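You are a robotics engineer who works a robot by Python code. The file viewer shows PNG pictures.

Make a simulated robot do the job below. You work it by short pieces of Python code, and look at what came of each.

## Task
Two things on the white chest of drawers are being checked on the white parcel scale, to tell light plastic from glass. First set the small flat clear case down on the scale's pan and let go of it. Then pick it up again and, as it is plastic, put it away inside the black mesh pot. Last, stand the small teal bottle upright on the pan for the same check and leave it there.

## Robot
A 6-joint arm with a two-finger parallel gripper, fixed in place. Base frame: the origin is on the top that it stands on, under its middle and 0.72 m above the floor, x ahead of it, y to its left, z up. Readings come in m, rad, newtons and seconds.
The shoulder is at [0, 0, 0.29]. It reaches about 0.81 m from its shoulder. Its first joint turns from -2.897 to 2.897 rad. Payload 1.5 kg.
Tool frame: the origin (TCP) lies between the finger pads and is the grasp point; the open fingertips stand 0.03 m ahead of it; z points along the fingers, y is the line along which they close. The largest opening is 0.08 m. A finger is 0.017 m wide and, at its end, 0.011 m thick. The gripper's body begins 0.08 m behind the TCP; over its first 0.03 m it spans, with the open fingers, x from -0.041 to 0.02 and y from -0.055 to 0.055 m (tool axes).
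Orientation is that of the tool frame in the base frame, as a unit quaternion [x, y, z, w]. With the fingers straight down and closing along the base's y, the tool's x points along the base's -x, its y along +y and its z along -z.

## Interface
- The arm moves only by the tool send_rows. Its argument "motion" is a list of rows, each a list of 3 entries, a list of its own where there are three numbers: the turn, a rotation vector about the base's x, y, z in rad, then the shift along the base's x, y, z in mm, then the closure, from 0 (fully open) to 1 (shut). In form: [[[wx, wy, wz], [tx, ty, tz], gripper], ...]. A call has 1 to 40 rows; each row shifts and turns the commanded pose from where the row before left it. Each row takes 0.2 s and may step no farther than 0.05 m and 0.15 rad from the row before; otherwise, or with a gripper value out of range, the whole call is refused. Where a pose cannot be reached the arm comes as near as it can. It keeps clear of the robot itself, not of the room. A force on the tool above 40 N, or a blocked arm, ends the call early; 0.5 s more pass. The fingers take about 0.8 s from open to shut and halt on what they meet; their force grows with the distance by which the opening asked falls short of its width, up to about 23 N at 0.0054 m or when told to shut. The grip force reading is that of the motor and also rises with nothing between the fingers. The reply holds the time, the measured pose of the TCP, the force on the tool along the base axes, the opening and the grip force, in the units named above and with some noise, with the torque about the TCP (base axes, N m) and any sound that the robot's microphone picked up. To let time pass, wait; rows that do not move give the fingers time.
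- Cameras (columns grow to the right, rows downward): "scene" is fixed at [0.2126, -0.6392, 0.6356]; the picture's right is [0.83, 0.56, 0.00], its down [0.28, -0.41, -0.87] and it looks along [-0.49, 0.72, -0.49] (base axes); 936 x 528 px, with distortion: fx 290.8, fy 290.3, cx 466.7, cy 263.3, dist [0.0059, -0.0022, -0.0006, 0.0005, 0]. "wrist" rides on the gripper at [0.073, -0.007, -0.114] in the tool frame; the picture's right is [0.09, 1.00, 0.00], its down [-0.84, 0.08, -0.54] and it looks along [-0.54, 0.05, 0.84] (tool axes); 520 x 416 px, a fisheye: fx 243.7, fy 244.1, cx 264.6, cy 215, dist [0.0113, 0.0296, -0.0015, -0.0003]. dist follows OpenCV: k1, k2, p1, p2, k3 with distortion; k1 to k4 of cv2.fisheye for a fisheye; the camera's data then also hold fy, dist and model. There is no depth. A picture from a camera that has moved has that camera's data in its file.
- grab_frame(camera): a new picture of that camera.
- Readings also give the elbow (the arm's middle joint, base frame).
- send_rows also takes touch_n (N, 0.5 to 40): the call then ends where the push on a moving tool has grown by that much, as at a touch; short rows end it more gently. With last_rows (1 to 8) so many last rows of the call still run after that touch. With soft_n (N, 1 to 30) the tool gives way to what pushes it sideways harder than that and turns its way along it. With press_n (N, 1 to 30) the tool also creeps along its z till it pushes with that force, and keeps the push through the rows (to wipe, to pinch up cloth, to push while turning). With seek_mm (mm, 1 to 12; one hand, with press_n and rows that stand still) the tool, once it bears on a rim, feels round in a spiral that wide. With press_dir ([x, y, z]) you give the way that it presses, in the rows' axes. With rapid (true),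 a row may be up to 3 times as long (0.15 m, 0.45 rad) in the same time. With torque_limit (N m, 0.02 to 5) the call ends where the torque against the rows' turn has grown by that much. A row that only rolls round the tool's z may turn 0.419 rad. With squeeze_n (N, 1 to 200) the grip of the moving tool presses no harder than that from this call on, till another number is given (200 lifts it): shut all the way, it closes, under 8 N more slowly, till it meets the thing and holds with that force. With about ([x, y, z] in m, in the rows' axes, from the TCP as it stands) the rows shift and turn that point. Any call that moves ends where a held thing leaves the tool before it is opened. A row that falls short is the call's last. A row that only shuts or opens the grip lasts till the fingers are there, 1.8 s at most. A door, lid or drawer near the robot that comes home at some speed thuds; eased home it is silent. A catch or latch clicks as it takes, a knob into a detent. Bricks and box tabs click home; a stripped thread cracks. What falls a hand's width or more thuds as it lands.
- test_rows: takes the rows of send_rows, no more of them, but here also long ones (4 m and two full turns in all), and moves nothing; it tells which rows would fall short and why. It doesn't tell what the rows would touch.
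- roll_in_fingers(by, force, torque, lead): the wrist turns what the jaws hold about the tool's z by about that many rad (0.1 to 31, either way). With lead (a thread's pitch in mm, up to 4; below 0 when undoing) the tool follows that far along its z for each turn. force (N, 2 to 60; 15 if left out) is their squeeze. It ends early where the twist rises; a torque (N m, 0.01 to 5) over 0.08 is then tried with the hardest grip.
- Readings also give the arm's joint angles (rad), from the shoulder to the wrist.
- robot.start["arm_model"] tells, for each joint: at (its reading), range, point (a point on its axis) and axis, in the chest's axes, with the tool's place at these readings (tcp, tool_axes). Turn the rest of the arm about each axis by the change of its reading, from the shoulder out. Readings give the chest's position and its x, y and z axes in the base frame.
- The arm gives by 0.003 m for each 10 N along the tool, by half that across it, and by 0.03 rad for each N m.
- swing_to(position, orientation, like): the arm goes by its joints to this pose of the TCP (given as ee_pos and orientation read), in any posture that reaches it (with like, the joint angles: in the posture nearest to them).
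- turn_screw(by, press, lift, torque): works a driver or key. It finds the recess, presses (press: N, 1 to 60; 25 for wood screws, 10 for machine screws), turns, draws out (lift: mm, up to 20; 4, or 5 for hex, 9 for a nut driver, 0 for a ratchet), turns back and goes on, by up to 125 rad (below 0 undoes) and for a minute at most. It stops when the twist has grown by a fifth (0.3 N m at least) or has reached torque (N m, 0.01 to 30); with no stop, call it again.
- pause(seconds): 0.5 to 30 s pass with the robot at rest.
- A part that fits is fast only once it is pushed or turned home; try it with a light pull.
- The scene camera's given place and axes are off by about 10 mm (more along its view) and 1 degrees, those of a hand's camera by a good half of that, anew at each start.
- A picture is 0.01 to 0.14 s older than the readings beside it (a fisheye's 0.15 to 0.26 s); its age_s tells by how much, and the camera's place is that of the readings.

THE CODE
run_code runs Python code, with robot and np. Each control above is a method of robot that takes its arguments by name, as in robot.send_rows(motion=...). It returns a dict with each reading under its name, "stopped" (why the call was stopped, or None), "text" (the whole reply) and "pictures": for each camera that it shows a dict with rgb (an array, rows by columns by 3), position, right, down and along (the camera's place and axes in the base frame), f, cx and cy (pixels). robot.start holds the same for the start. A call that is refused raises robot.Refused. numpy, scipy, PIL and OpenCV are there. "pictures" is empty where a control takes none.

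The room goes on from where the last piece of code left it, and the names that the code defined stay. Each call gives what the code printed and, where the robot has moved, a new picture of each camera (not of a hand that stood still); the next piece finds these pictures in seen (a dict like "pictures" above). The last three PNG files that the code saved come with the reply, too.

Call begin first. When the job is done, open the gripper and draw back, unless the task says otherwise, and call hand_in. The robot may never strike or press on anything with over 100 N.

Request:
begin()

```text
The code runs in /workdir/runs/start0.
time_s: 0.0
ee_pos: [0.3368, 0.1641, 0.3671]
orientation: [0.0, 1.0, 0.0, 0.0]
ft_force: [0.3, 0.3, -0.3]
wrist_torque: [-0.02, -0.01, 0.0]
gripper_width: 0.08
gripper_force: 0.1
joint angles: [-0.456, 0.215, 0.0, 1.407, -0.581, 1.841, -0.126]
elbow: [0.0854, 0.0404, 0.5773]
chest position: [0.0006, 0.0002, 0.2914]
chest axes: [[1.0, 0.0, 0.0], [0.0, 1.0, 0.0], [0.0, 0.0, 1.0]]
at 0 s; pictures: scene, wrist
```

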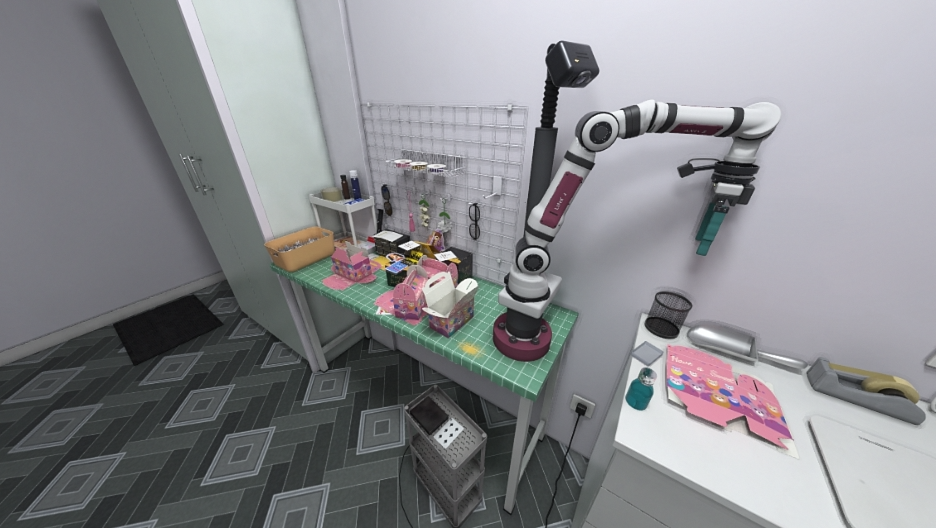

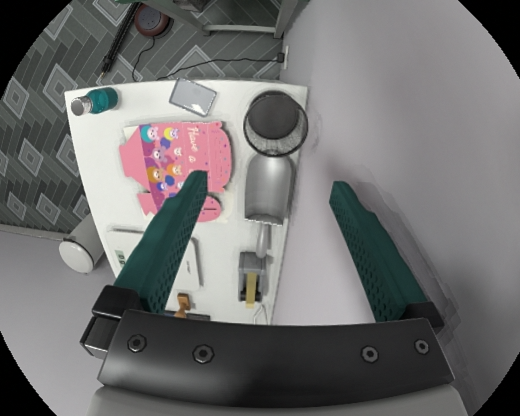

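```python
from PIL import Image
import cv2
s=robot.start
print({k:v for k,v in s.items() if k not in('pictures',)})
for c,p in s['pictures'].items():
    print(c,{k:v for k,v in p.items() if k!='rgb'})
def crop(p,x0,y0,x1,y1,k,name):
    im=Image.fromarray(p['rgb']).crop((x0,y0,x1,y1)).resize(((x1-x0)*k,(y1-y0)*k),Image.LANCZOS); im.save(name)
crop(s['pictures']['scene'],590,270,936,528,4,'a.png')
crop(s['pictures']['wrist'],40,50,340,350,4,'b.png')
```

```text
{'stopped': None, 'text': 'time_s: 0.0\nee_pos: [0.3368, 0.1641, 0.3671]\norientation: [0.0, 1.0, 0.0, 0.0]\nft_force: [0.3, 0.3, -0.3]\nwrist_torque: [-0.02, -0.01, 0.0]\ngripper_width: 0.08\ngripper_force: 0.1\njoint angles: [-0.456, 0.215, 0.0, 1.407, -0.581, 1.841, -0.126]\nelbow: [0.0854, 0.0404, 0.5773]\nchest position: [0.0006, 0.0002, 0.2914]\nchest axes: [[1.0, 0.0, 0.0], [0.0, 1.0, 0.0], [0.0, 0.0, 1.0]]', 'time_s': 0.0, 'ee_pos': [0.3368, 0.1641, 0.3671], 'orientation': [0.0, 1.0, 0.0, 0.0], 'ft_force': [0.3, 0.3, -0.3], 'wrist_torque': [-0.02, -0.01, 0.0], 'gripper_width': 0.08, 'gripper_force': 0.1, 'joint angles': [-0.456, 0.215, 0.0, 1.407, -0.581, 1.841, -0.126], 'elbow': [0.0854, 0.0404, 0.5773], 'chest position': [0.0006, 0.0002, 0.2914], 'chest axes': [[1.0, 0.0, 0.0], [0.0, 1.0, 0.0], [0.0, 0.0, 1.0]], 'arm_model': {'at': [-0.45483, 0.2138, 0.0, 1.40639, -0.58102, 1.84115, -0.12619], 'range': [[-2.86234, 2.86234], [-1.46608, 2.05949], [0.0, 0.0], [0.03491, 2.56563], [-2.86234, 2.86234], [-2.86234, 2.86234], [-3.00197, 3.00197]], 'point': [[0.0, 0.0, -0.1], [0.0, 0.0, 0.0], [0.0172, 0.0084, 0.088], [0.0835, 0.0408, 0.2868], [0.1653, 0.0808, 0.3124], [0.3361, 0.1643, 0.303], [0.3361, 0.1644, 0.233]], 'axis': [[0.0, 0.0, -1.0], [-0.4393, 0.8983, 0.0], [0.0, 0.0, 0.0], [-0.4393, 0.8983, 0.0], [0.8973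, 0.4387, -0.0494], [0.1097, 0.8594, -0.4995], [0.0002, 0.0008, -1.0]], 'slides': [False, False, False, False, False, False, False], 'tcp': [0.3361, 0.1645, 0.078], 'tool_axes': [[-1.0, 0.0008, -0.0002], [0.0008, 1.0, 0.0008], [0.0002, 0.0008, -1.0]]}}
scene {'position': array([ 0.2126, -0.6392,  0.6356]), 'right': array([0.8252, 0.5649, 0.    ]), 'down': array([ 0.2796, -0.4084, -0.869 ]), 'along': array([-0.4909,  0.717 , -0.4949]), 'f': 290.8, 'cx': 466.7, 'cy': 263.3, 'fy': 290.3, 'dist': array([ 0.0059, -0.0022, -0.0006,  0.0005,  0.    ]), 'model': 'radial', 'age_s': 0.036}
wrist {'position': array([0.2626, 0.1577, 0.4836]), 'right': array([-9.210e-02,  9.957e-01,  4.000e-04]), 'down': array([0.8372, 0.0772, 0.5414]), 'along': array([ 0.5391,  0.0503, -0.8407]), 'f': 243.7, 'cx': 264.6, 'cy': 215.0, 'fy': 244.1, 'dist': array([ 0.0113,  0.0296, -0.0015, -0.0003]), 'model': 'fisheye', 'age_s': 0.232}
at 0 s; pictures: a.png, b.png
```

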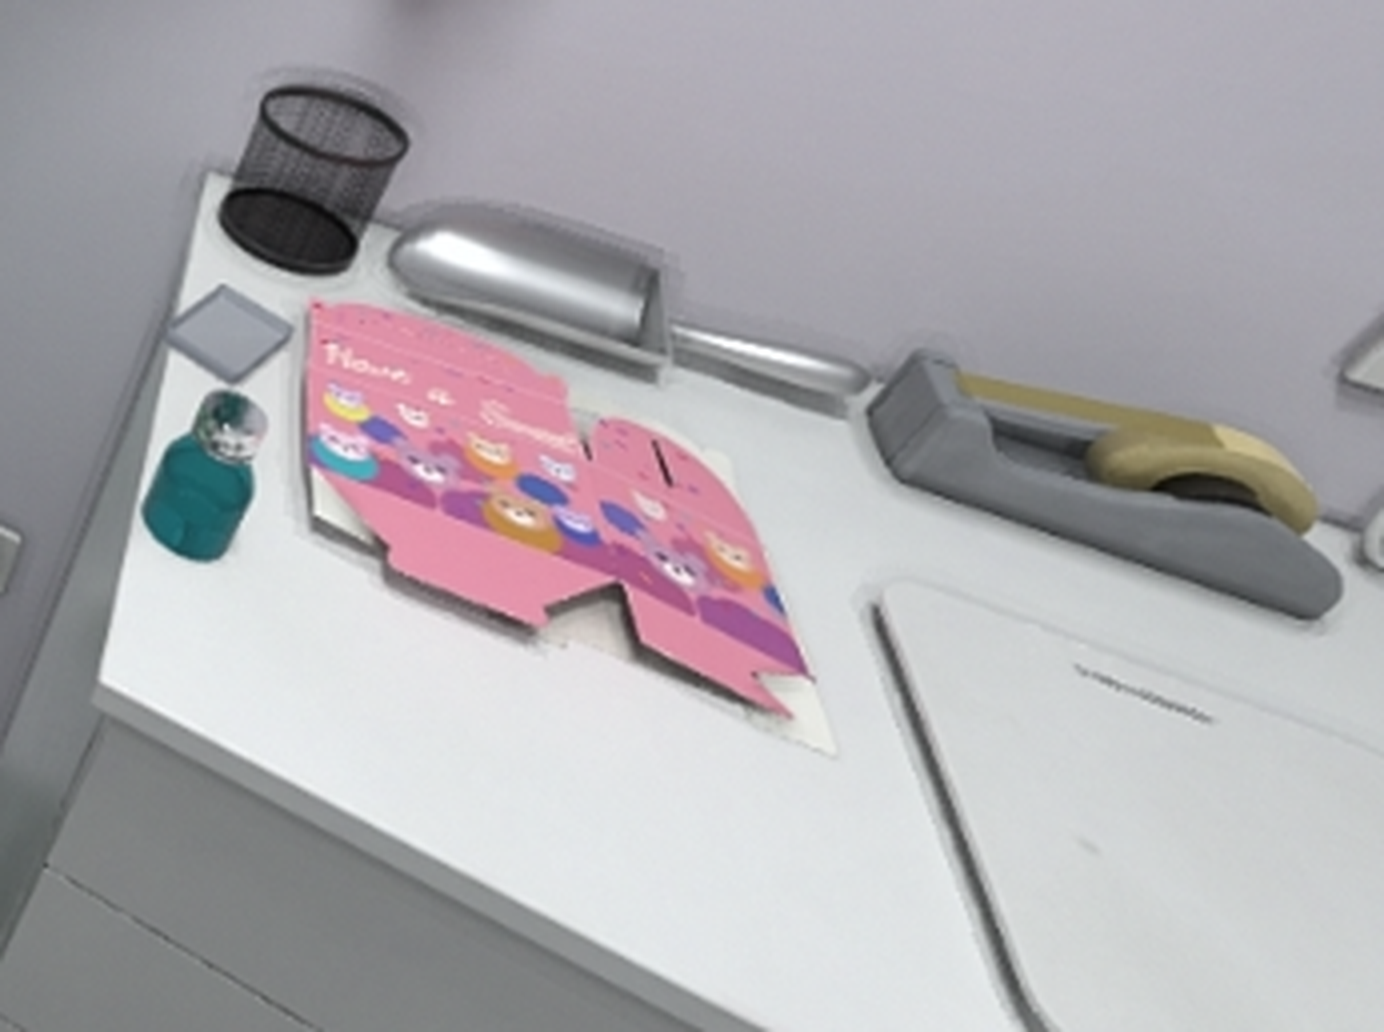

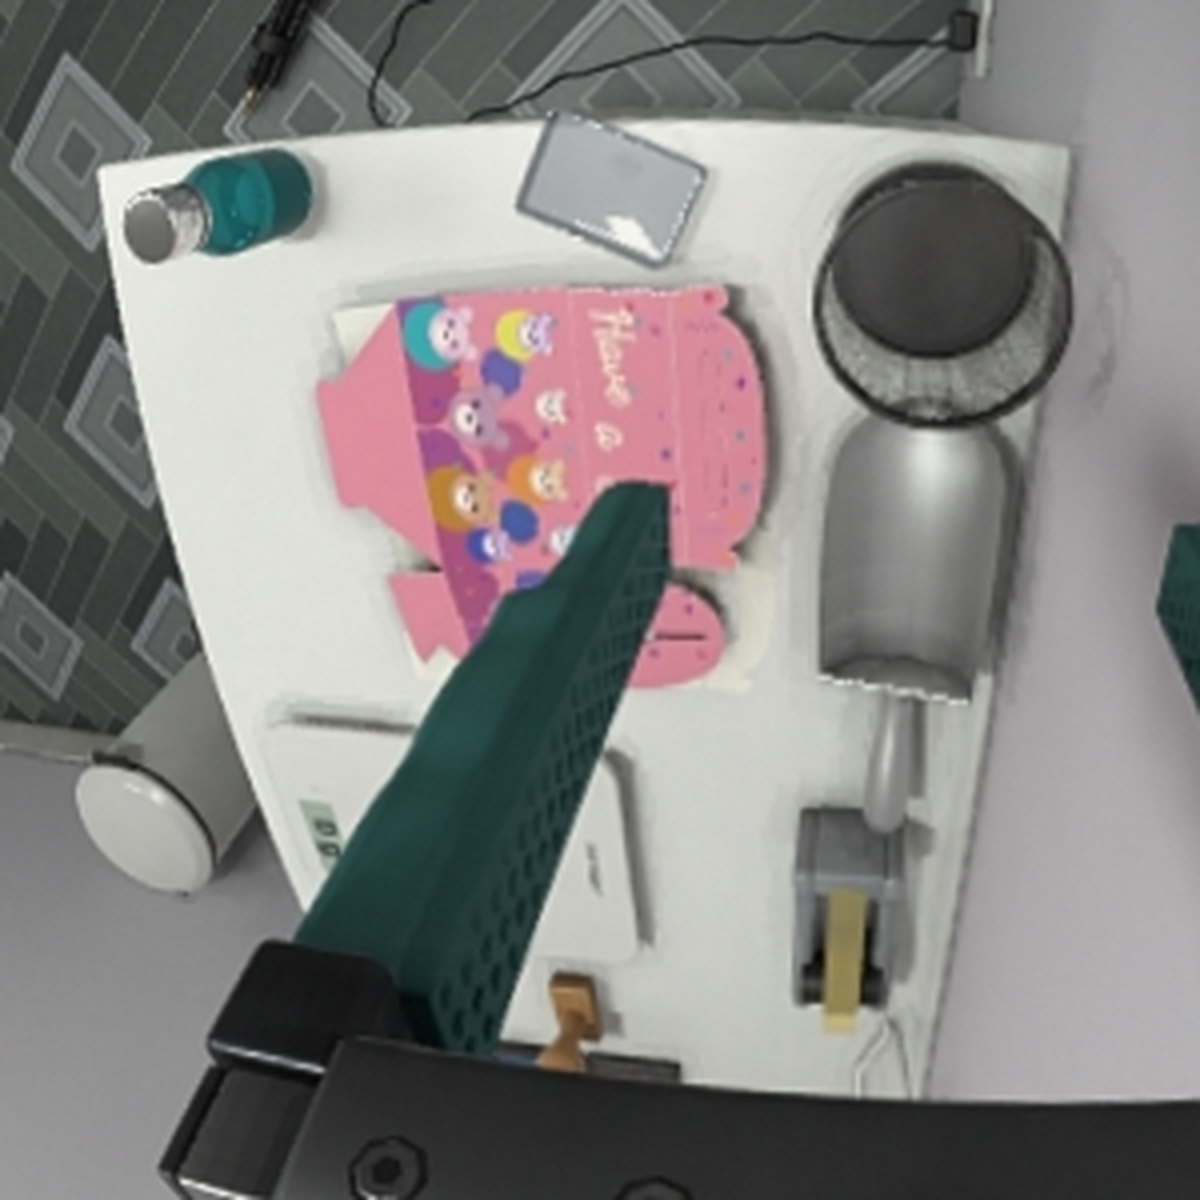

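```python
from scipy.spatial.transform import Rotation as R
def KK(p): return np.array([[p['f'],0,p['cx']],[0,p['fy'],p['cy']],[0,0,1.]])
def ray(p,u,v):
    pt=np.array([[[u,v]]],float)
    if p['model']=='fisheye': n=cv2.fisheye.undistortPoints(pt,KK(p),np.array(p['dist']))[0,0]
    else: n=cv2.undistortPoints(pt,KK(p),np.array(p['dist']))[0,0]
    d=n[0]*p['right']+n[1]*p['down']+p['along']; return np.array(p['position']),d/np.linalg.norm(d)
def proj(p,X):
    X=np.atleast_2d(np.array(X,float))-p['position']; c=np.stack([X@p['right'],X@p['down'],X@p['along']],1)
    if p['model']=='fisheye': o,_=cv2.fisheye.projectPoints(c[None],np.zeros(3),np.zeros(3),KK(p),np.array(p['dist']))
    else: o,_=cv2.projectPoints(c,np.zeros(3),np.zeros(3),KK(p),np.array(p['dist']))
    return o.reshape(-1,2)
def onz(p,u,v,z):
    o,d=ray(p,u,v); return o+d*(z-o[2])/d[2]
def tri(obs):
    A=np.zeros((3,3));b=np.zeros(3);rs=[ray(*o) for o in obs]
    for o,d in rs:
        M=np.eye(3)-np.outer(d,d);A+=M;b+=M@o
    X=np.linalg.solve(A,b)
    return X,[round(1000*np.linalg.norm(np.cross(X-o,d)),1) for o,d in rs]
np.set_printoptions(precision=4,suppress=True)
S0=s['pictures']['scene'];W0=s['pictures']['wrist']
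def sa(x,y): return (S0,590+x/4-.5,270+y/4-.5)
def wb(x,y): return (W0,40+x/4-.5,50+y/4-.5)
for n,a,b in [('front left',(100,680),(98,168)),('back left',(207,172),(1068,148)),('case a',(167,333),(555,112)),('case b',(224,285),(708,170)),('case c',(292,330),(665,268)),('case d',(232,382),(517,205)),('bottle top',(232,415),(150,228)),('pot top',(335,125),(943,297)),('pot bot',(288,230),(932,260)),('scale corner',(885,590),(625,760))]:
    print(n,tri([sa(*a),wb(*b)]))
```

```text
front left (array([ 0.2723, -0.2256,  0.0769]), [np.float64(6.8), np.float64(6.8)])
back left (array([0.2657, 0.2275, 0.0712]), [np.float64(8.7), np.float64(8.7)])
case a (array([0.2644, 0.0205, 0.0831]), [np.float64(7.7), np.float64(7.7)])
case b (array([0.2879, 0.0849, 0.085 ]), [np.float64(7.4), np.float64(7.4)])
case c (array([0.3285, 0.0682, 0.0838]), [np.float64(8.1), np.float64(8.1)])
case d (array([0.3029, 0.0032, 0.0814]), [np.float64(8.0), np.float64(8.0)])
bottle top (array([ 0.2926, -0.118 ,  0.1664]), [np.float64(8.0), np.float64(8.0)])
pot top (array([0.3178, 0.1772, 0.1712]), [np.float64(6.1), np.float64(6.1)])
pot bot (array([0.3189, 0.1768, 0.0802]), [np.float64(7.8), np.float64(7.8)])
scale corner (array([0.5844, 0.0408, 0.0847]), [np.float64(7.6), np.float64(7.6)])
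at 0 s; pictures: none, as the robot has not moved
```

```python
st={'pos':np.array(s['ee_pos']),'R':R.from_quat(s['orientation']),'g':0.0}
last=s
def show(r):
    print({k:r.get(k) for k in('time_s','ee_pos','orientation','ft_force','wrist_torque','gripper_width','gripper_force','joint angles','stopped')})
    for l in r['text'].split('\n'):
        if 'sound' in l.lower() or 'hear' in l.lower() or 'short' in l.lower(): print(l)
def mkrows(pos=None,rot=None,g=None,step=0.03,astep=0.1):
    pos=st['pos'] if pos is None else np.array(pos,float); rot=st['R'] if rot is None else rot; g=st['g'] if g is None else g
    d=pos-st['pos']; w=(rot*st['R'].inv()).as_rotvec()
    n=int(max(1,np.ceil(np.linalg.norm(d)/step),np.ceil(np.linalg.norm(w)/astep)))
    return [[list(map(float,w/n)),list(map(float,d/n*1000)),float(g)] for i in range(n)],pos,rot,g
def go(pos=None,rot=None,g=None,step=0.03,astep=0.1,quiet=False,**kw):
    global last
    rows,pos,rot,g=mkrows(pos,rot,g,step,astep)
    assert len(rows)<=40,len(rows)
    r=robot.send_rows(motion=rows,**kw); last=r
    st['g']=g
    if r['stopped']: st['pos']=np.array(r['ee_pos']); st['R']=R.from_quat(r['orientation']); print(r['text'])
    else:
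        st['pos']=pos; st['R']=rot
        if not quiet: show(r)
    return r
def test(pos=None,rot=None):
    rows,_,_,_=mkrows(pos,rot); print(robot.test_rows(motion=rows)['text'])
R0=R.from_quat([0,1,0,0])
def yaw(deg): return R.from_euler('z',deg,degrees=True)*R0
def grab(c='wrist'):
    r=robot.grab_frame(camera=c); return r['pictures'][c]
def save(p,name,k=2):
    h,w=p['rgb'].shape[:2]; crop(p,0,0,w,h,k,name)
V={}
go([0.30,0.06,0.30]); V[1]=grab(); save(V[1],'v1.png')
go([0.30,-0.08,0.30]); V[2]=grab(); save(V[2],'v2.png')
go([0.56,-0.08,0.30]); V[3]=grab(); save(V[3],'v3.png')
```

```text
{'time_s': 1.5, 'ee_pos': [0.298, 0.0621, 0.3005], 'orientation': [0.001, 1.0, 0.002, 0.001], 'ft_force': [-0.2, -0.1, 0.2], 'wrist_torque': [0.03, 0.03, 0.0], 'gripper_width': 0.08, 'gripper_force': 0.1, 'joint angles': [-0.201, 0.0, 0.0, 1.906, -0.419, 1.463, -0.223], 'stopped': None}
{'time_s': 3.0, 'ee_pos': [0.2992, -0.0807, 0.3027], 'orientation': [0.001, 1.0, 0.003, 0.0], 'ft_force': [0.9, -0.2, 0.7], 'wrist_torque': [0.0, 0.02, 0.0], 'gripper_width': 0.08, 'gripper_force': 0.1, 'joint angles': [0.265, 0.014, 0.0, 1.885, -0.421, 1.475, -0.693], 'stopped': None}
{'time_s': 5.4, 'ee_pos': [0.528, -0.0773, 0.2998], 'orientation': [0.001, 1.0, 0.001, 0.001], 'ft_force': [-0.6, 0.5, 0.1], 'wrist_torque': [-0.03, -0.02, -0.01], 'gripper_width': 0.08, 'gripper_force': 0.0, 'joint angles': [0.145, 1.023, 0.0, 0.274, -0.864, 2.335, -1.007], 'stopped': None}
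out of reach, approached as far as the arm can: row 8 (row 8: the arm is stretched; short by 0.003 m and 0.0 rad)
at 5 s; pictures: scene, wrist, v1.png, v2.png, v3.png
```

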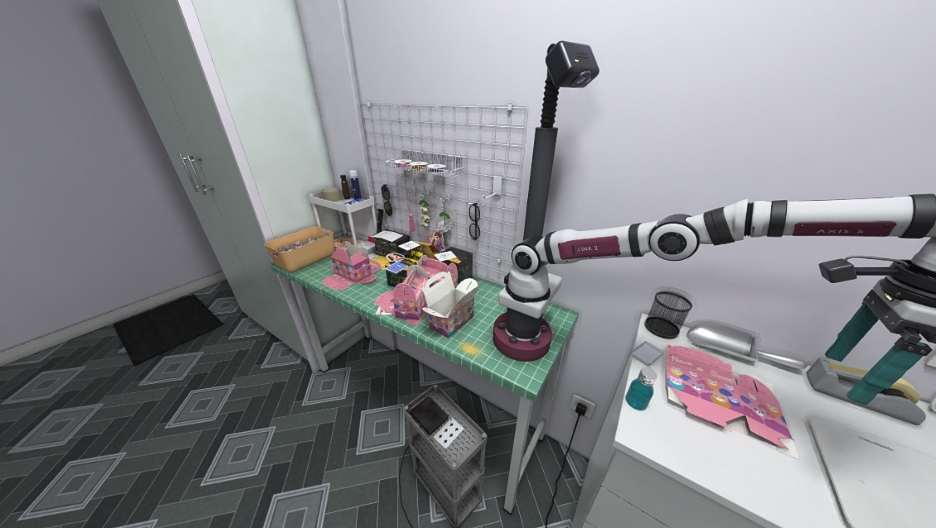

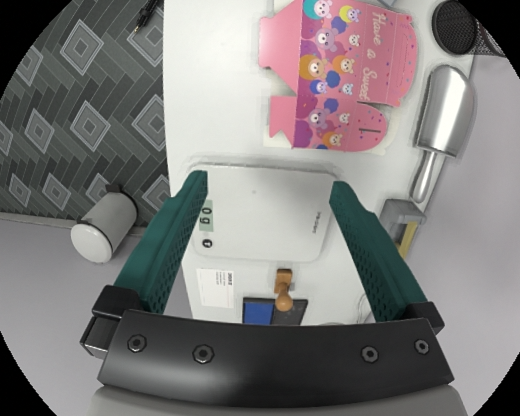

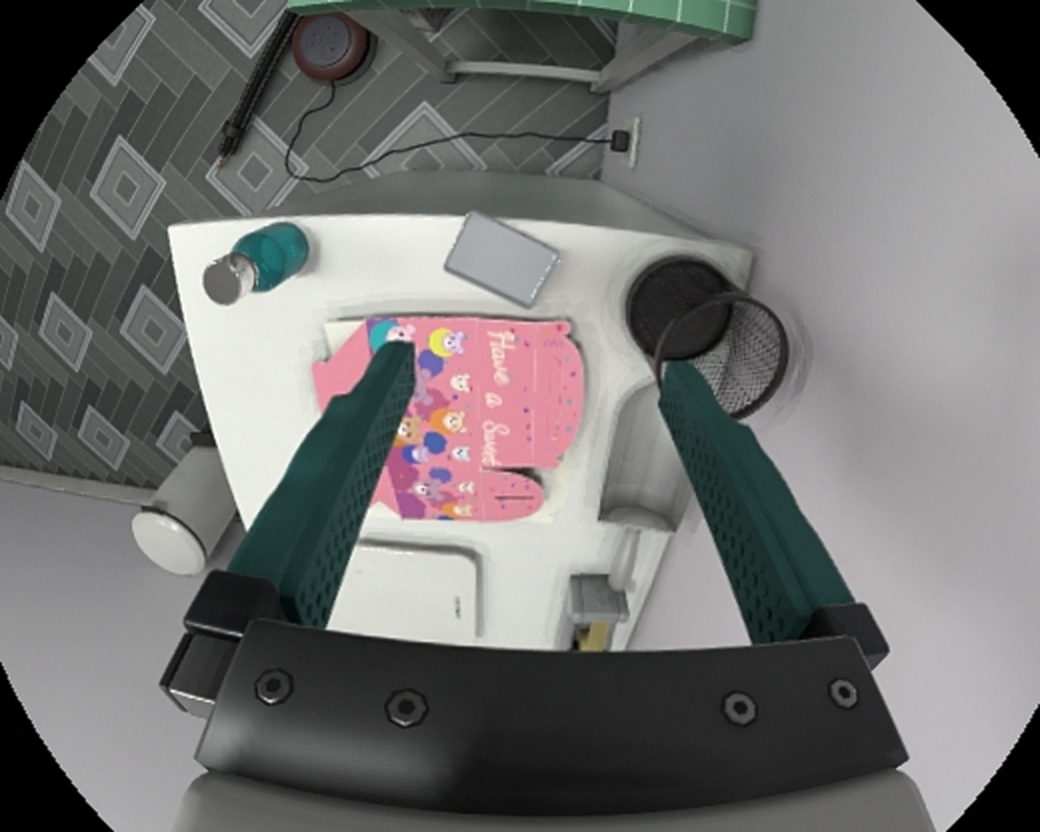

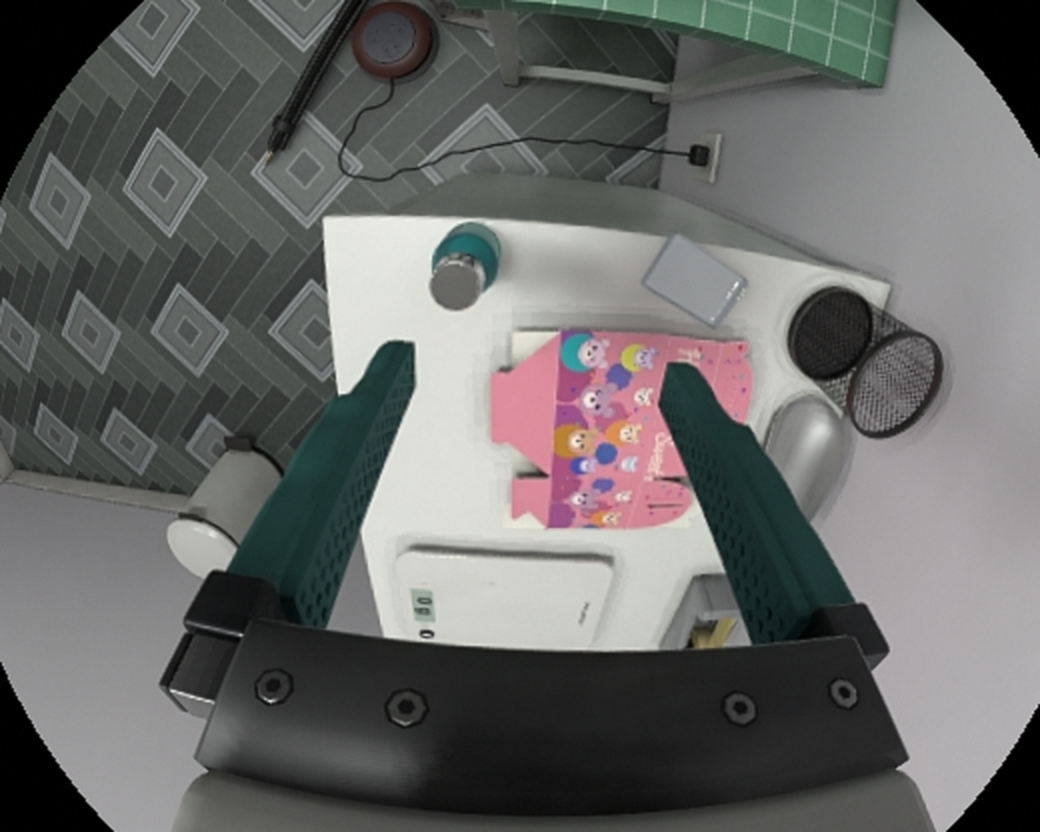

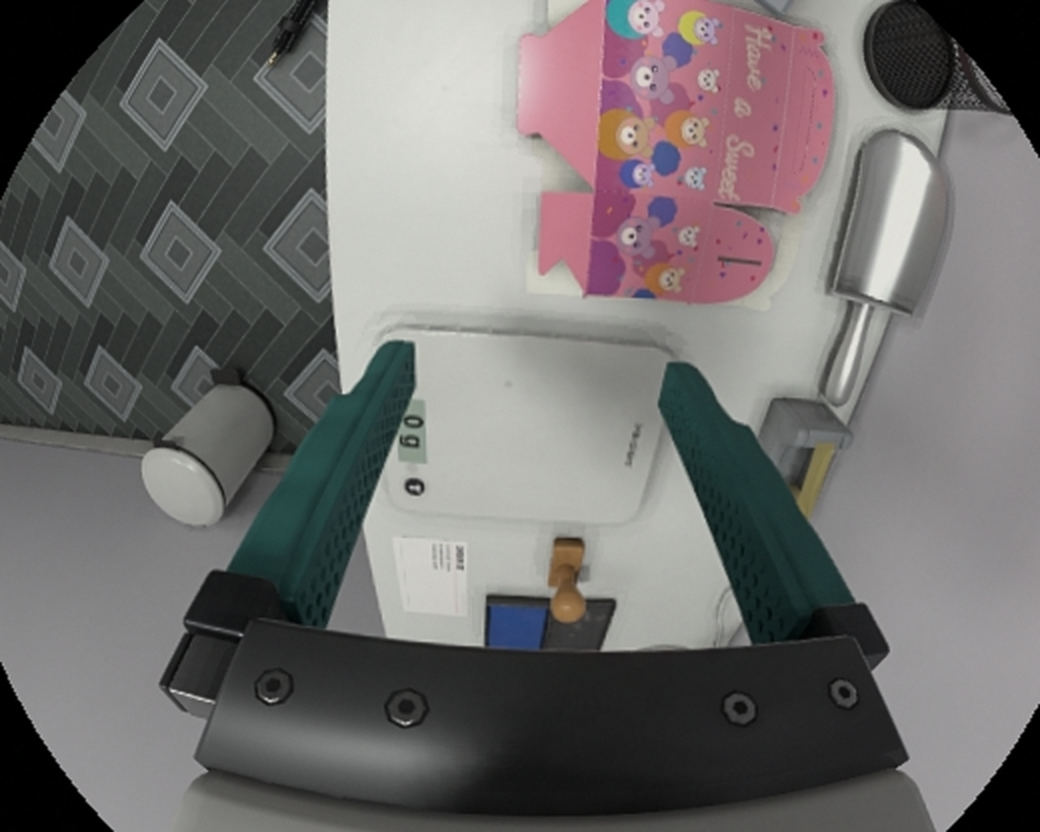

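```python
def sync():
    st['pos']=np.array(last['ee_pos']); st['R']=R.from_quat(last['orientation'])
sync()
def v(i,x,y): return (V[i],x/2-.5,y/2-.5)
print('fl',tri([v(1,168,226),v(2,323,217),wb(98,168)]))
print('bl',tri([v(1,754,250),v(2,890,286),wb(1068,148)]))
print('ca',tri([v(1,470,211),v(2,677,234),wb(555,112)]))
print('cb',tri([v(1,561,254),v(2,748,283),wb(708,170)]))
print('cc',tri([v(1,531,307),v(2,714,326),wb(665,268)]))
print('cd',tri([v(1,444,264),v(2,642,282),wb(517,205)]))
print('btop',tri([v(1,222,284),v(2,455,286),wb(150,228)]))
print('spot',tri([v(2,492,584),v(3,508,384)]))
print('button',tri([v(2,427,633),v(3,414,487)]))
print('logo',tri([v(1,457,607),v(2,584,614),v(3,633,445)]))
for q in [(385,330),(680,350),(640,525),(385,510),(520,335),(510,518),(425,430),(660,430)]:
    print(q,onz(*v(3,*q),0.095))
crop(V[3],160,140,360,280,6,'a.png')
crop(V[1],200,90,410,230,6,'b.png')
```

```text
fl (array([ 0.2789, -0.2317,  0.0717]), [np.float64(0.7), np.float64(0.8), np.float64(0.6)])
bl (array([0.2736, 0.2272, 0.0746]), [np.float64(1.0), np.float64(0.4), np.float64(0.9)])
ca (array([0.2709, 0.0208, 0.0849]), [np.float64(0.4), np.float64(1.4), np.float64(1.2)])
cb (array([0.2959, 0.0842, 0.0837]), [np.float64(0.2), np.float64(0.2), np.float64(0.4)])
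cc (array([0.3368, 0.0672, 0.0801]), [np.float64(1.1), np.float64(1.7), np.float64(0.6)])
cd (array([0.3099, 0.0032, 0.0814]), [np.float64(0.4), np.float64(1.2), np.float64(1.1)])
btop (array([ 0.3007, -0.1189,  0.1667]), [np.float64(0.9), np.float64(0.9), np.float64(0.1)])
spot (array([ 0.6189, -0.0865,  0.1   ]), [np.float64(1.3), np.float64(1.3)])
button (array([ 0.7267, -0.1606,  0.0968]), [np.float64(0.8), np.float64(0.8)])
logo (array([0.6636, 0.0165, 0.1005]), [np.float64(0.6), np.float64(1.6), np.float64(1.1)])
(385, 330) [ 0.5848 -0.1769  0.095 ]
(680, 350) [0.5807 0.0382 0.095 ]
(640, 525) [0.7551 0.0459 0.095 ]
(385, 510) [ 0.7589 -0.1894  0.095 ]
(520, 335) [ 0.5818 -0.0795  0.095 ]
(510, 518) [ 0.7555 -0.0745  0.095 ]
(425, 430) [ 0.668  -0.1484  0.095 ]
(660, 430) [0.6508 0.0387 0.095 ]
at 5 s; pictures: a.png, b.png
```

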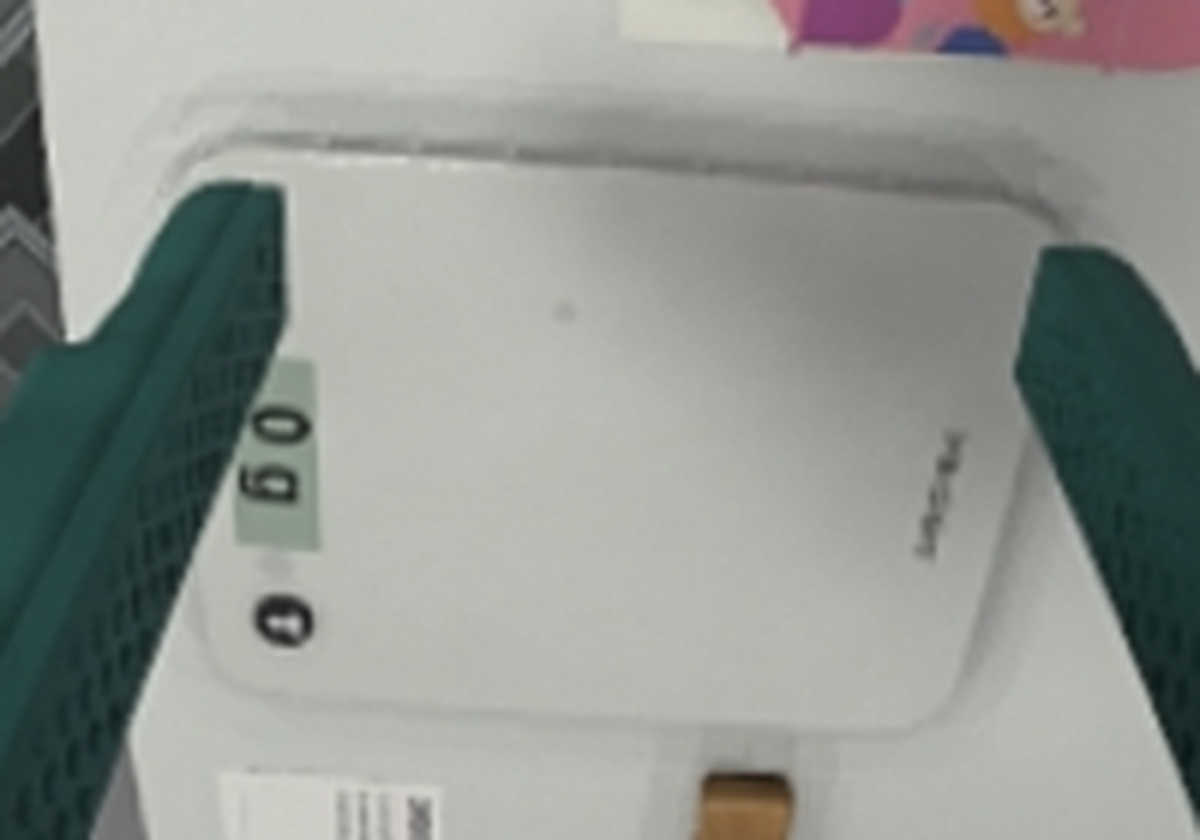

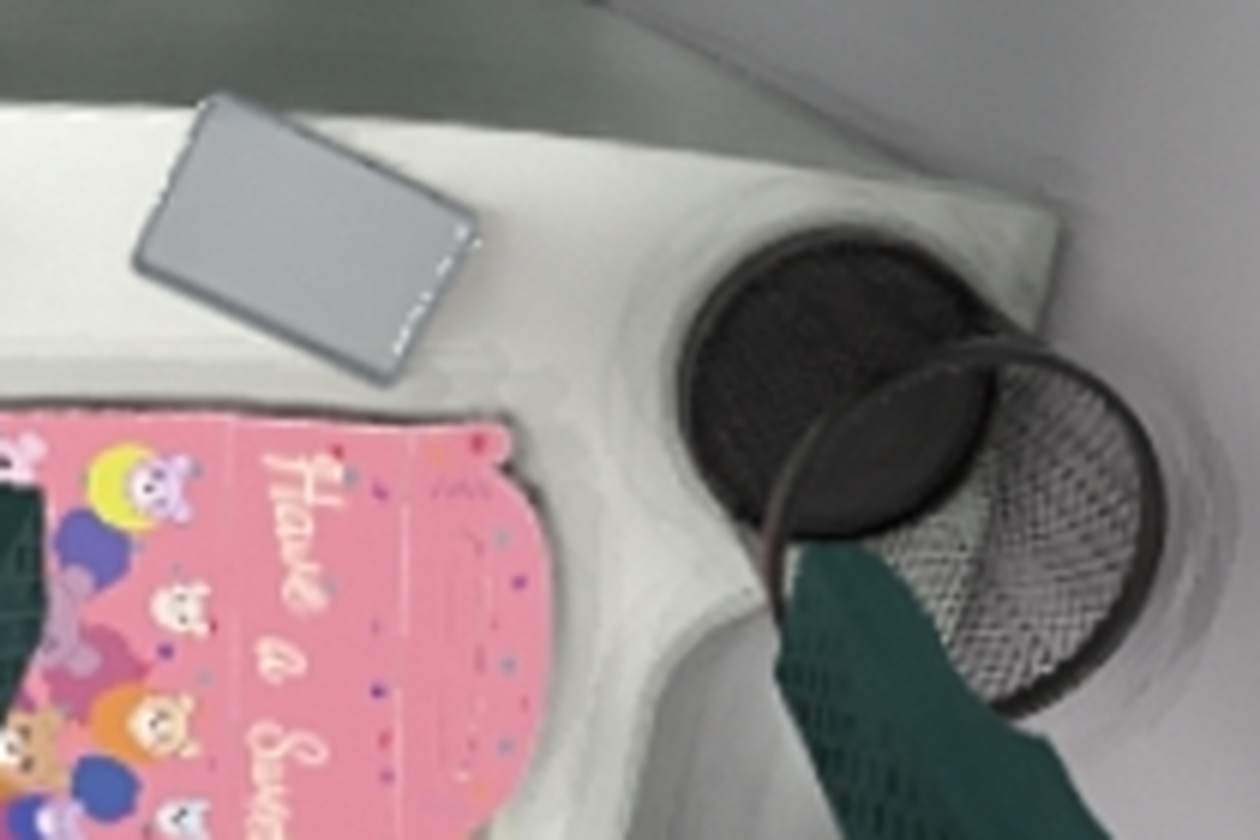

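```python
def ori(yawdeg,lean=0):
    # lean>0: fingers point away from the camera side (camera underneath); lean<0: camera on top
    return yaw(yawdeg)*R.from_euler('y',-lean,degrees=True)
print(ori(0,30).as_matrix())
go([0.40,-0.02,0.24],ori(0)); V[4]=grab()
go([0.33,0.08,0.26],ori(60)); V[5]=grab(); save(V[5],'v5.png')
go([0.33,0.0,0.22],ori(90)); V[6]=grab(); save(V[6],'v6.png')
go([0.33,0.0,0.24],ori(-20),astep=0.12); V[7]=grab()
go([0.33,0.0,0.24],ori(-112),astep=0.12); V[8]=grab(); save(V[8],'v8.png')
```

```text
[[-0.866  0.     0.5  ]
 [ 0.     1.     0.   ]
 [-0.5    0.    -0.866]]
{'time_s': 7.1, 'ee_pos': [0.4003, -0.0215, 0.2412], 'orientation': [0.001, 1.0, 0.0, 0.003], 'ft_force': [-0.1, 0.7, -0.3], 'wrist_torque': [-0.06, -0.03, 0.04], 'gripper_width': 0.08, 'gripper_force': 0.1, 'joint angles': [0.054, 0.361, 0.0, 1.653, -0.372, 1.325, -0.426], 'stopped': None}
{'time_s': 9.8, 'ee_pos': [0.3288, 0.0801, 0.2612], 'orientation': [-0.5, 0.866, -0.001, 0.002], 'ft_force': [-0.1, 0.6, -0.2], 'wrist_torque': [0.01, -0.02, 0.0], 'gripper_width': 0.08, 'gripper_force': 0.1, 'joint angles': [-0.237, 0.147, 0.0, 1.88, -0.368, 1.311, -1.176], 'stopped': None}
{'time_s': 11.6, 'ee_pos': [0.3298, -0.0025, 0.2221], 'orientation': [0.708, -0.706, 0.0, -0.001], 'ft_force': [-0.4, 0.8, 0.5], 'wrist_torque': [-0.03, 0.0, -0.04], 'gripper_width': 0.08, 'gripper_force': 0.0, 'joint angles': [0.007, 0.176, 0.0, 1.997, -0.305, 1.134, -1.89], 'stopped': None}
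{'time_s': 15.1, 'ee_pos': [0.3287, -0.0016, 0.2389], 'orientation': [0.178, 0.984, 0.0, 0.002], 'ft_force': [-0.6, 0.1, 0.0], 'wrist_torque': [0.01, -0.03, -0.01], 'gripper_width': 0.08, 'gripper_force': 0.1, 'joint angles': [0.005, 0.143, 0.0, 1.969, -0.333, 1.204, 0.021], 'stopped': None}
{'time_s': 18.2, 'ee_pos': [0.3282, -0.0011, 0.239], 'orientation': [0.831, 0.557, 0.0, 0.001], 'ft_force': [0.4, 0.1, -0.1], 'wrist_torque': [-0.03, 0.01, 0.01], 'gripper_width': 0.08, 'gripper_force': 0.0, 'joint angles': [0.002, 0.145, 0.0, 1.967, -0.337, 1.21, 1.627], 'stopped': None}
at 18 s; pictures: scene, wrist, v5.png, v6.png, v8.png
```

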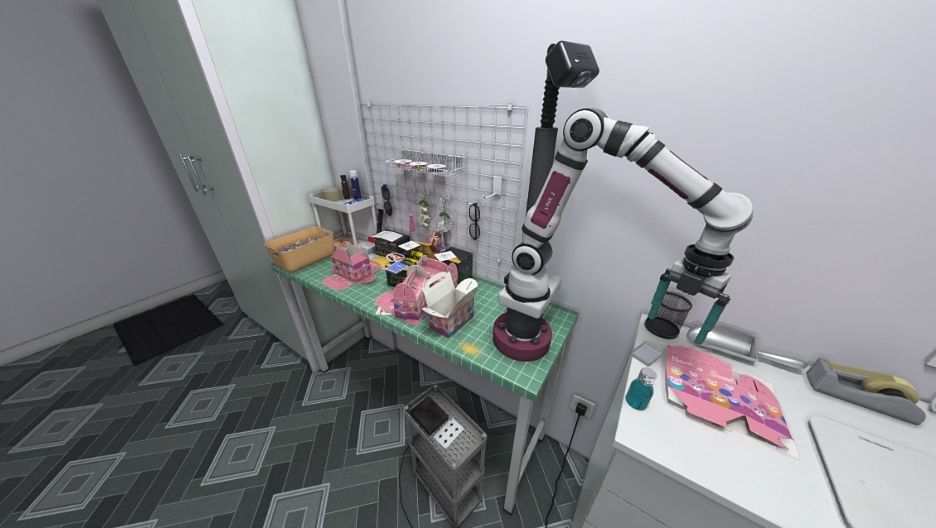

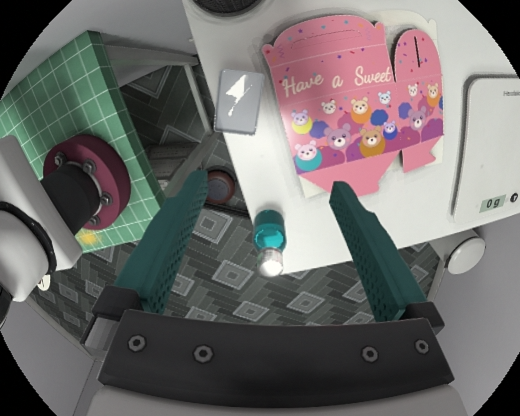

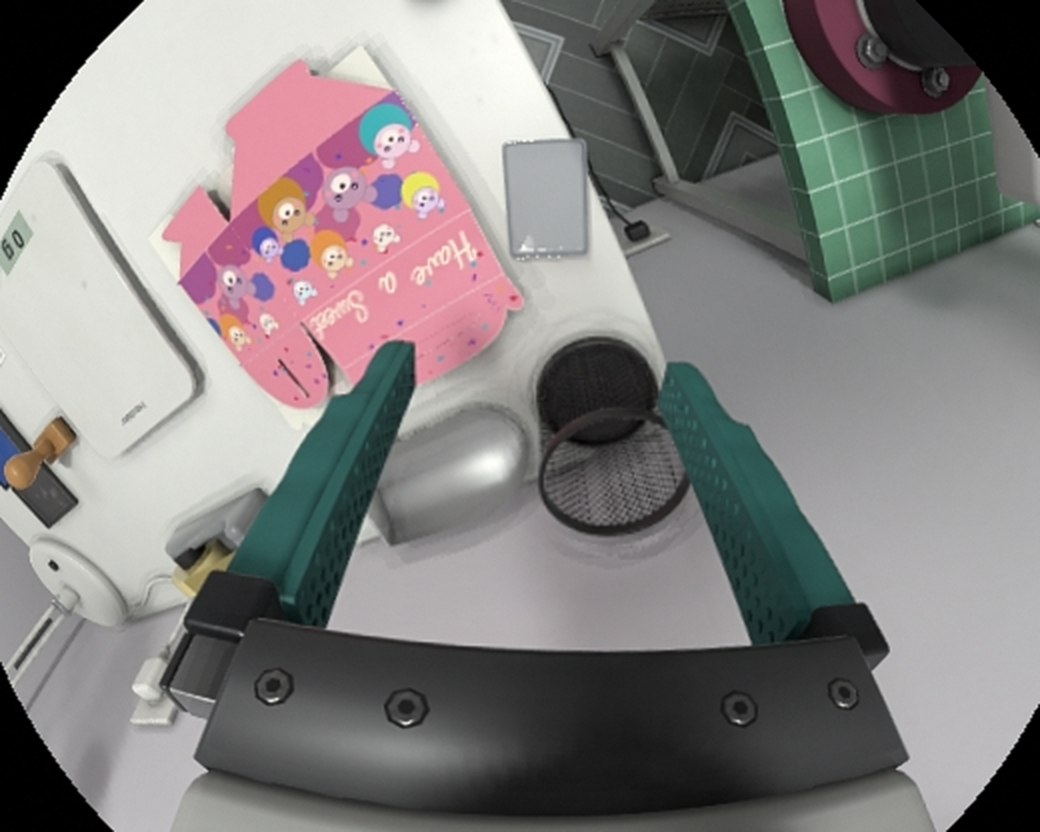

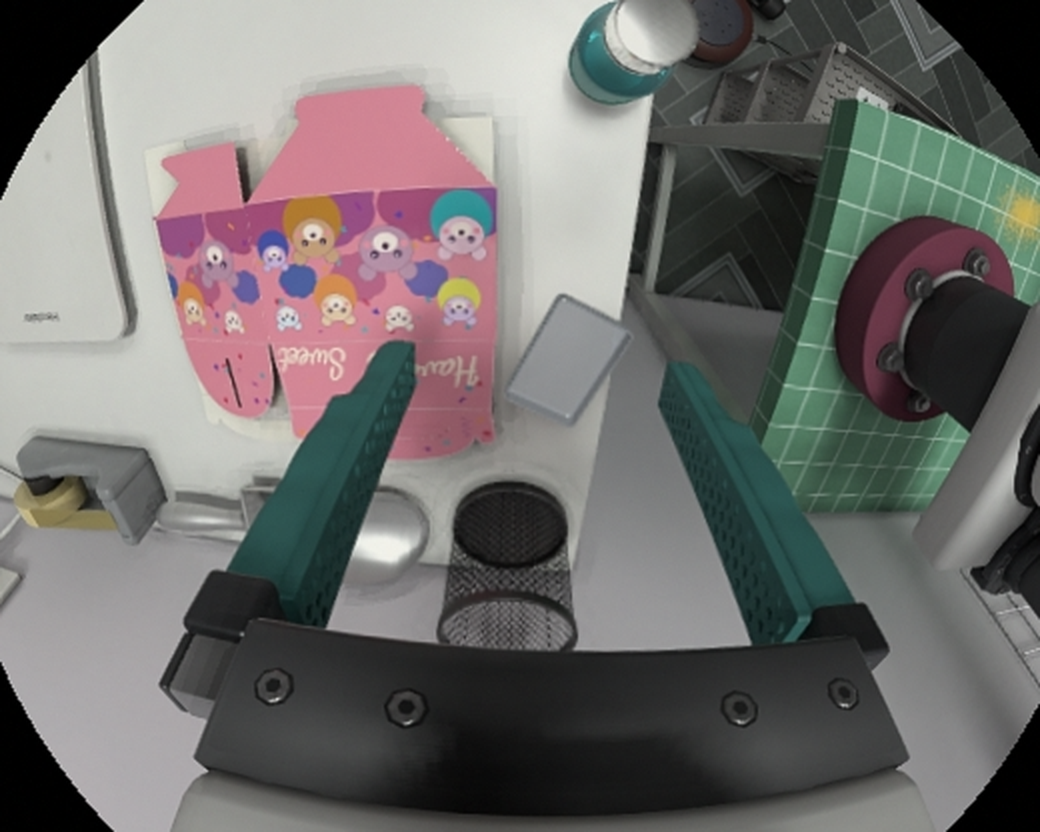

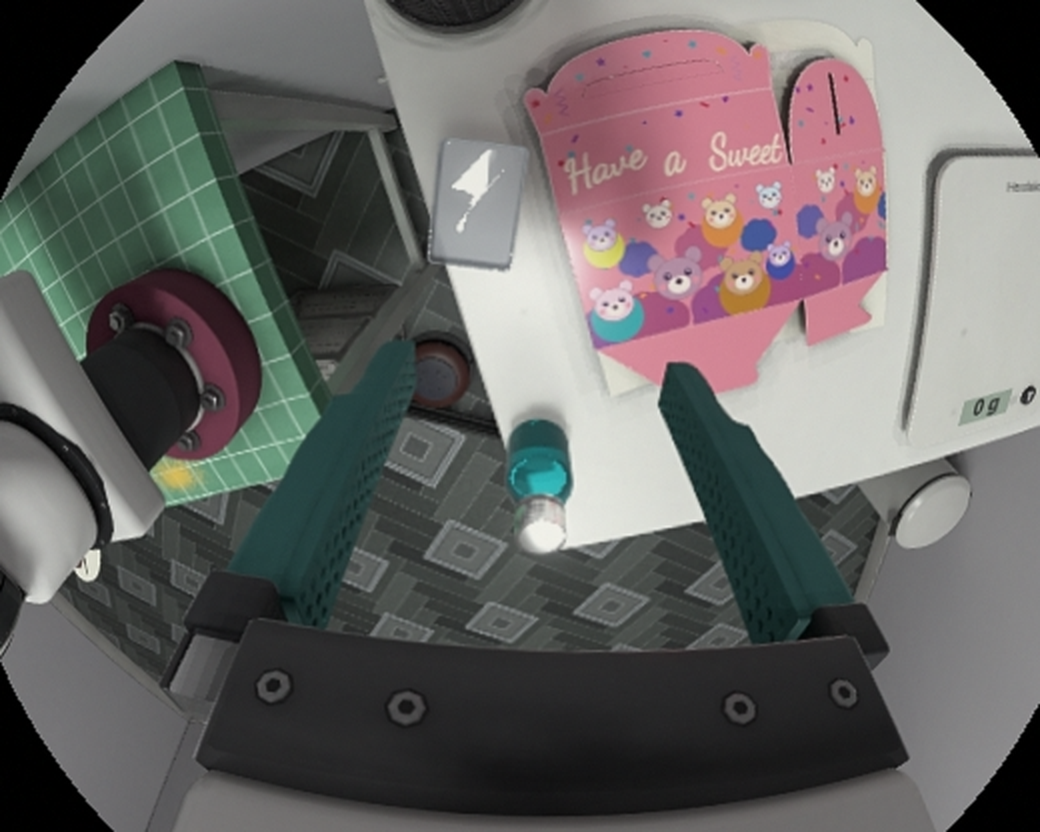

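```python
from scipy.optimize import least_squares
V[0]=W0
def ortho(p,x0,x1,y0,y1,z,res=0.0005):
    xs=np.arange(x0,x1,res);ys=np.arange(y1,y0,-res)
    X,Y=np.meshgrid(xs,ys);P=np.stack([X.ravel(),Y.ravel(),np.full(X.size,z)],1)
    uv=proj(p,P).astype(np.float32).reshape(X.shape+(2,))
    return cv2.remap(p['rgb'],uv[...,0],uv[...,1],cv2.INTER_CUBIC),uv
O={i:ortho(V[i],0.33,0.57,-0.11,0.14,0.085) for i in V}
ref=6
G={i:cv2.cvtColor(O[i][0],cv2.COLOR_RGB2GRAY) for i in O}
pts=cv2.goodFeaturesToTrack(cv2.GaussianBlur(G[ref],(0,0),2),80,0.03,18,blockSize=9)[:,0].astype(int)
tracks=[]
h=16;sr=28
for (x,y) in pts:
    if min(x,y)<h+sr or x>=G[ref].shape[1]-h-sr or y>=G[ref].shape[0]-h-sr: continue
    T=O[ref][0][y-h:y+h+1,x-h:x+h+1]
    if T[...,0].mean()<110: continue
    tr={ref:O[ref][1][y,x].astype(float)}
    for i in O:
        if i==ref: continue
        m=cv2.matchTemplate(O[i][0][y-h-sr:y+h+sr+1,x-h-sr:x+h+sr+1],T,cv2.TM_CCOEFF_NORMED)
        _,mx,_,(a,b)=cv2.minMaxLoc(m)
        if mx>0.88: tr[i]=O[i][1][y+b-sr,x+a-sr].astype(float)
    if len(tr)>=5: tracks.append(tr)
print(len(tracks),[sum(i in t for t in tracks) for i in sorted(V)])
def corr(p,c):
    Rc=np.stack([p['right'],p['down'],p['along']],1); q=dict(p)
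    q['position']=p['position']+Rc@c[:3]; Rn=Rc@R.from_rotvec(c[3:6]).as_matrix()
    q['right'],q['down'],q['along']=Rn.T; return q
def res(c):
    Q={i:corr(V[i],c) for i in V}; out=[]
    for t in tracks:
        X,_=tri([(Q[i],*t[i]) for i in t])
        for i in t: out+=list(proj(Q[i],X)[0]-t[i])
    return np.r_[out,c[:3]/0.01,c[3:]/0.02]
print(np.std(res(np.zeros(6))))
sol=least_squares(res,np.zeros(6),loss='soft_l1',x_scale=0.01,diff_step=None);CC=sol.x;print(CC,np.std(sol.fun),np.median(abs(sol.fun)))
Q={i:corr(V[i],CC) for i in V}
print(np.array([tri([(Q[i],*t[i]) for i in t])[0] for t in tracks])[:12])
```

```text
61 [30, 28, 39, 56, 58, 60, 61, 52, 60]
2.807204879394733
[-0.0036 -0.0464  0.0627 -0.0246 -0.0006  0.0047] 2.2206455015802007 1.172401195523392
[[ 0.4037 -0.0219  0.0226]
 [ 0.4416 -0.0275  0.0251]
 [ 0.5032 -0.0173  0.0257]
 [ 0.366  -0.029   0.0201]
 [ 0.4778 -0.0478  0.0265]
 [ 0.5094  0.0459  0.0244]
 [ 0.4352  0.0141  0.0252]
 [ 0.5109  0.0812  0.021 ]
 [ 0.4108 -0.0171  0.0229]
 [ 0.4881 -0.0716  0.0128]
 [ 0.4095  0.0139  0.0253]
 [ 0.4568  0.0172  0.0288]]
at 18 s; pictures: none, as the robot has not moved
```

```python
def fit(c0):
    def res(c):
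        Q={i:corr(V[i],c) for i in V}; out=[]
        for t in tracks:
            X,_=tri([(Q[i],*t[i]) for i in t])
            for i in t: out+=list(proj(Q[i],X)[0]-t[i])
        return np.r_[out,c[:3]/0.0007,c[3:]/0.002]
    return least_squares(res,c0,loss='soft_l1',x_scale=0.01)
sol=fit(np.zeros(6));CC=sol.x;print(CC,np.std(sol.fun),np.median(abs(sol.fun)))
Q={i:corr(V[i],CC) for i in V}
E={i:[] for i in V}
for t in tracks:
    X,_=tri([(Q[i],*t[i]) for i in t])
    for i in t:E[i].append(proj(Q[i],X)[0]-t[i])
for i in sorted(E): print(i,np.median(E[i],0),np.std(E[i],0),V[i]['age_s'],V[i]['position'])
print(np.array([tri([(Q[i],*t[i]) for i in t])[0] for t in tracks])[:8])
Image.fromarray(np.vstack([np.hstack([ortho(Q[i],0.25,0.45,-0.15,0.24,0.083,0.0007)[0] for i in ii]) for ii in ([0,1,2,4],[5,6,7,8])])).save('a.png')
```

```text
[-0.0031 -0.0044 -0.0004 -0.0213 -0.0011  0.0034] 2.2630994169510723 1.2039282402712388
0 [-0.3361 -0.9042] [0.7833 0.2832] 0.232 [0.2626 0.1577 0.4836]
1 [ 0.0124 -0.5707] [0.7326 0.3281] 0.235 [0.2256 0.0554 0.418 ]
2 [1.7057 0.1743] [0.2962 0.3892] 0.238 [ 0.2252 -0.0867  0.419 ]
3 [ 0.176 -0.085] [0.4915 0.9243] 0.233 [ 0.4543 -0.0841  0.4164]
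4 [-3.9053  4.585 ] [0.3921 0.647 ] 0.233 [ 0.3267 -0.0285  0.3567]
5 [-0.4418 -3.0692] [1.2762 1.0889] 0.238 [0.2988 0.012  0.3778]
6 [1.903 0.746] [0.658  0.6832] 0.214 [ 0.3368 -0.0746  0.3367]
7 [ 3.2354 -0.2368] [1.7243 0.6612] 0.221 [0.257  0.0173 0.3549]
8 [-0.6524 -1.4455] [1.3192 1.6219] 0.227 [0.3488 0.0687 0.355 ]
[[ 0.4036 -0.0217  0.0981]
 [ 0.4416 -0.0273  0.1005]
 [ 0.5031 -0.0171  0.101 ]
 [ 0.3659 -0.0288  0.0957]
 [ 0.4779 -0.0476  0.1017]
 [ 0.5094  0.0462  0.0995]
 [ 0.4352  0.0142  0.1006]
 [ 0.5108  0.0814  0.0962]]
at 18 s; pictures: a.png
```

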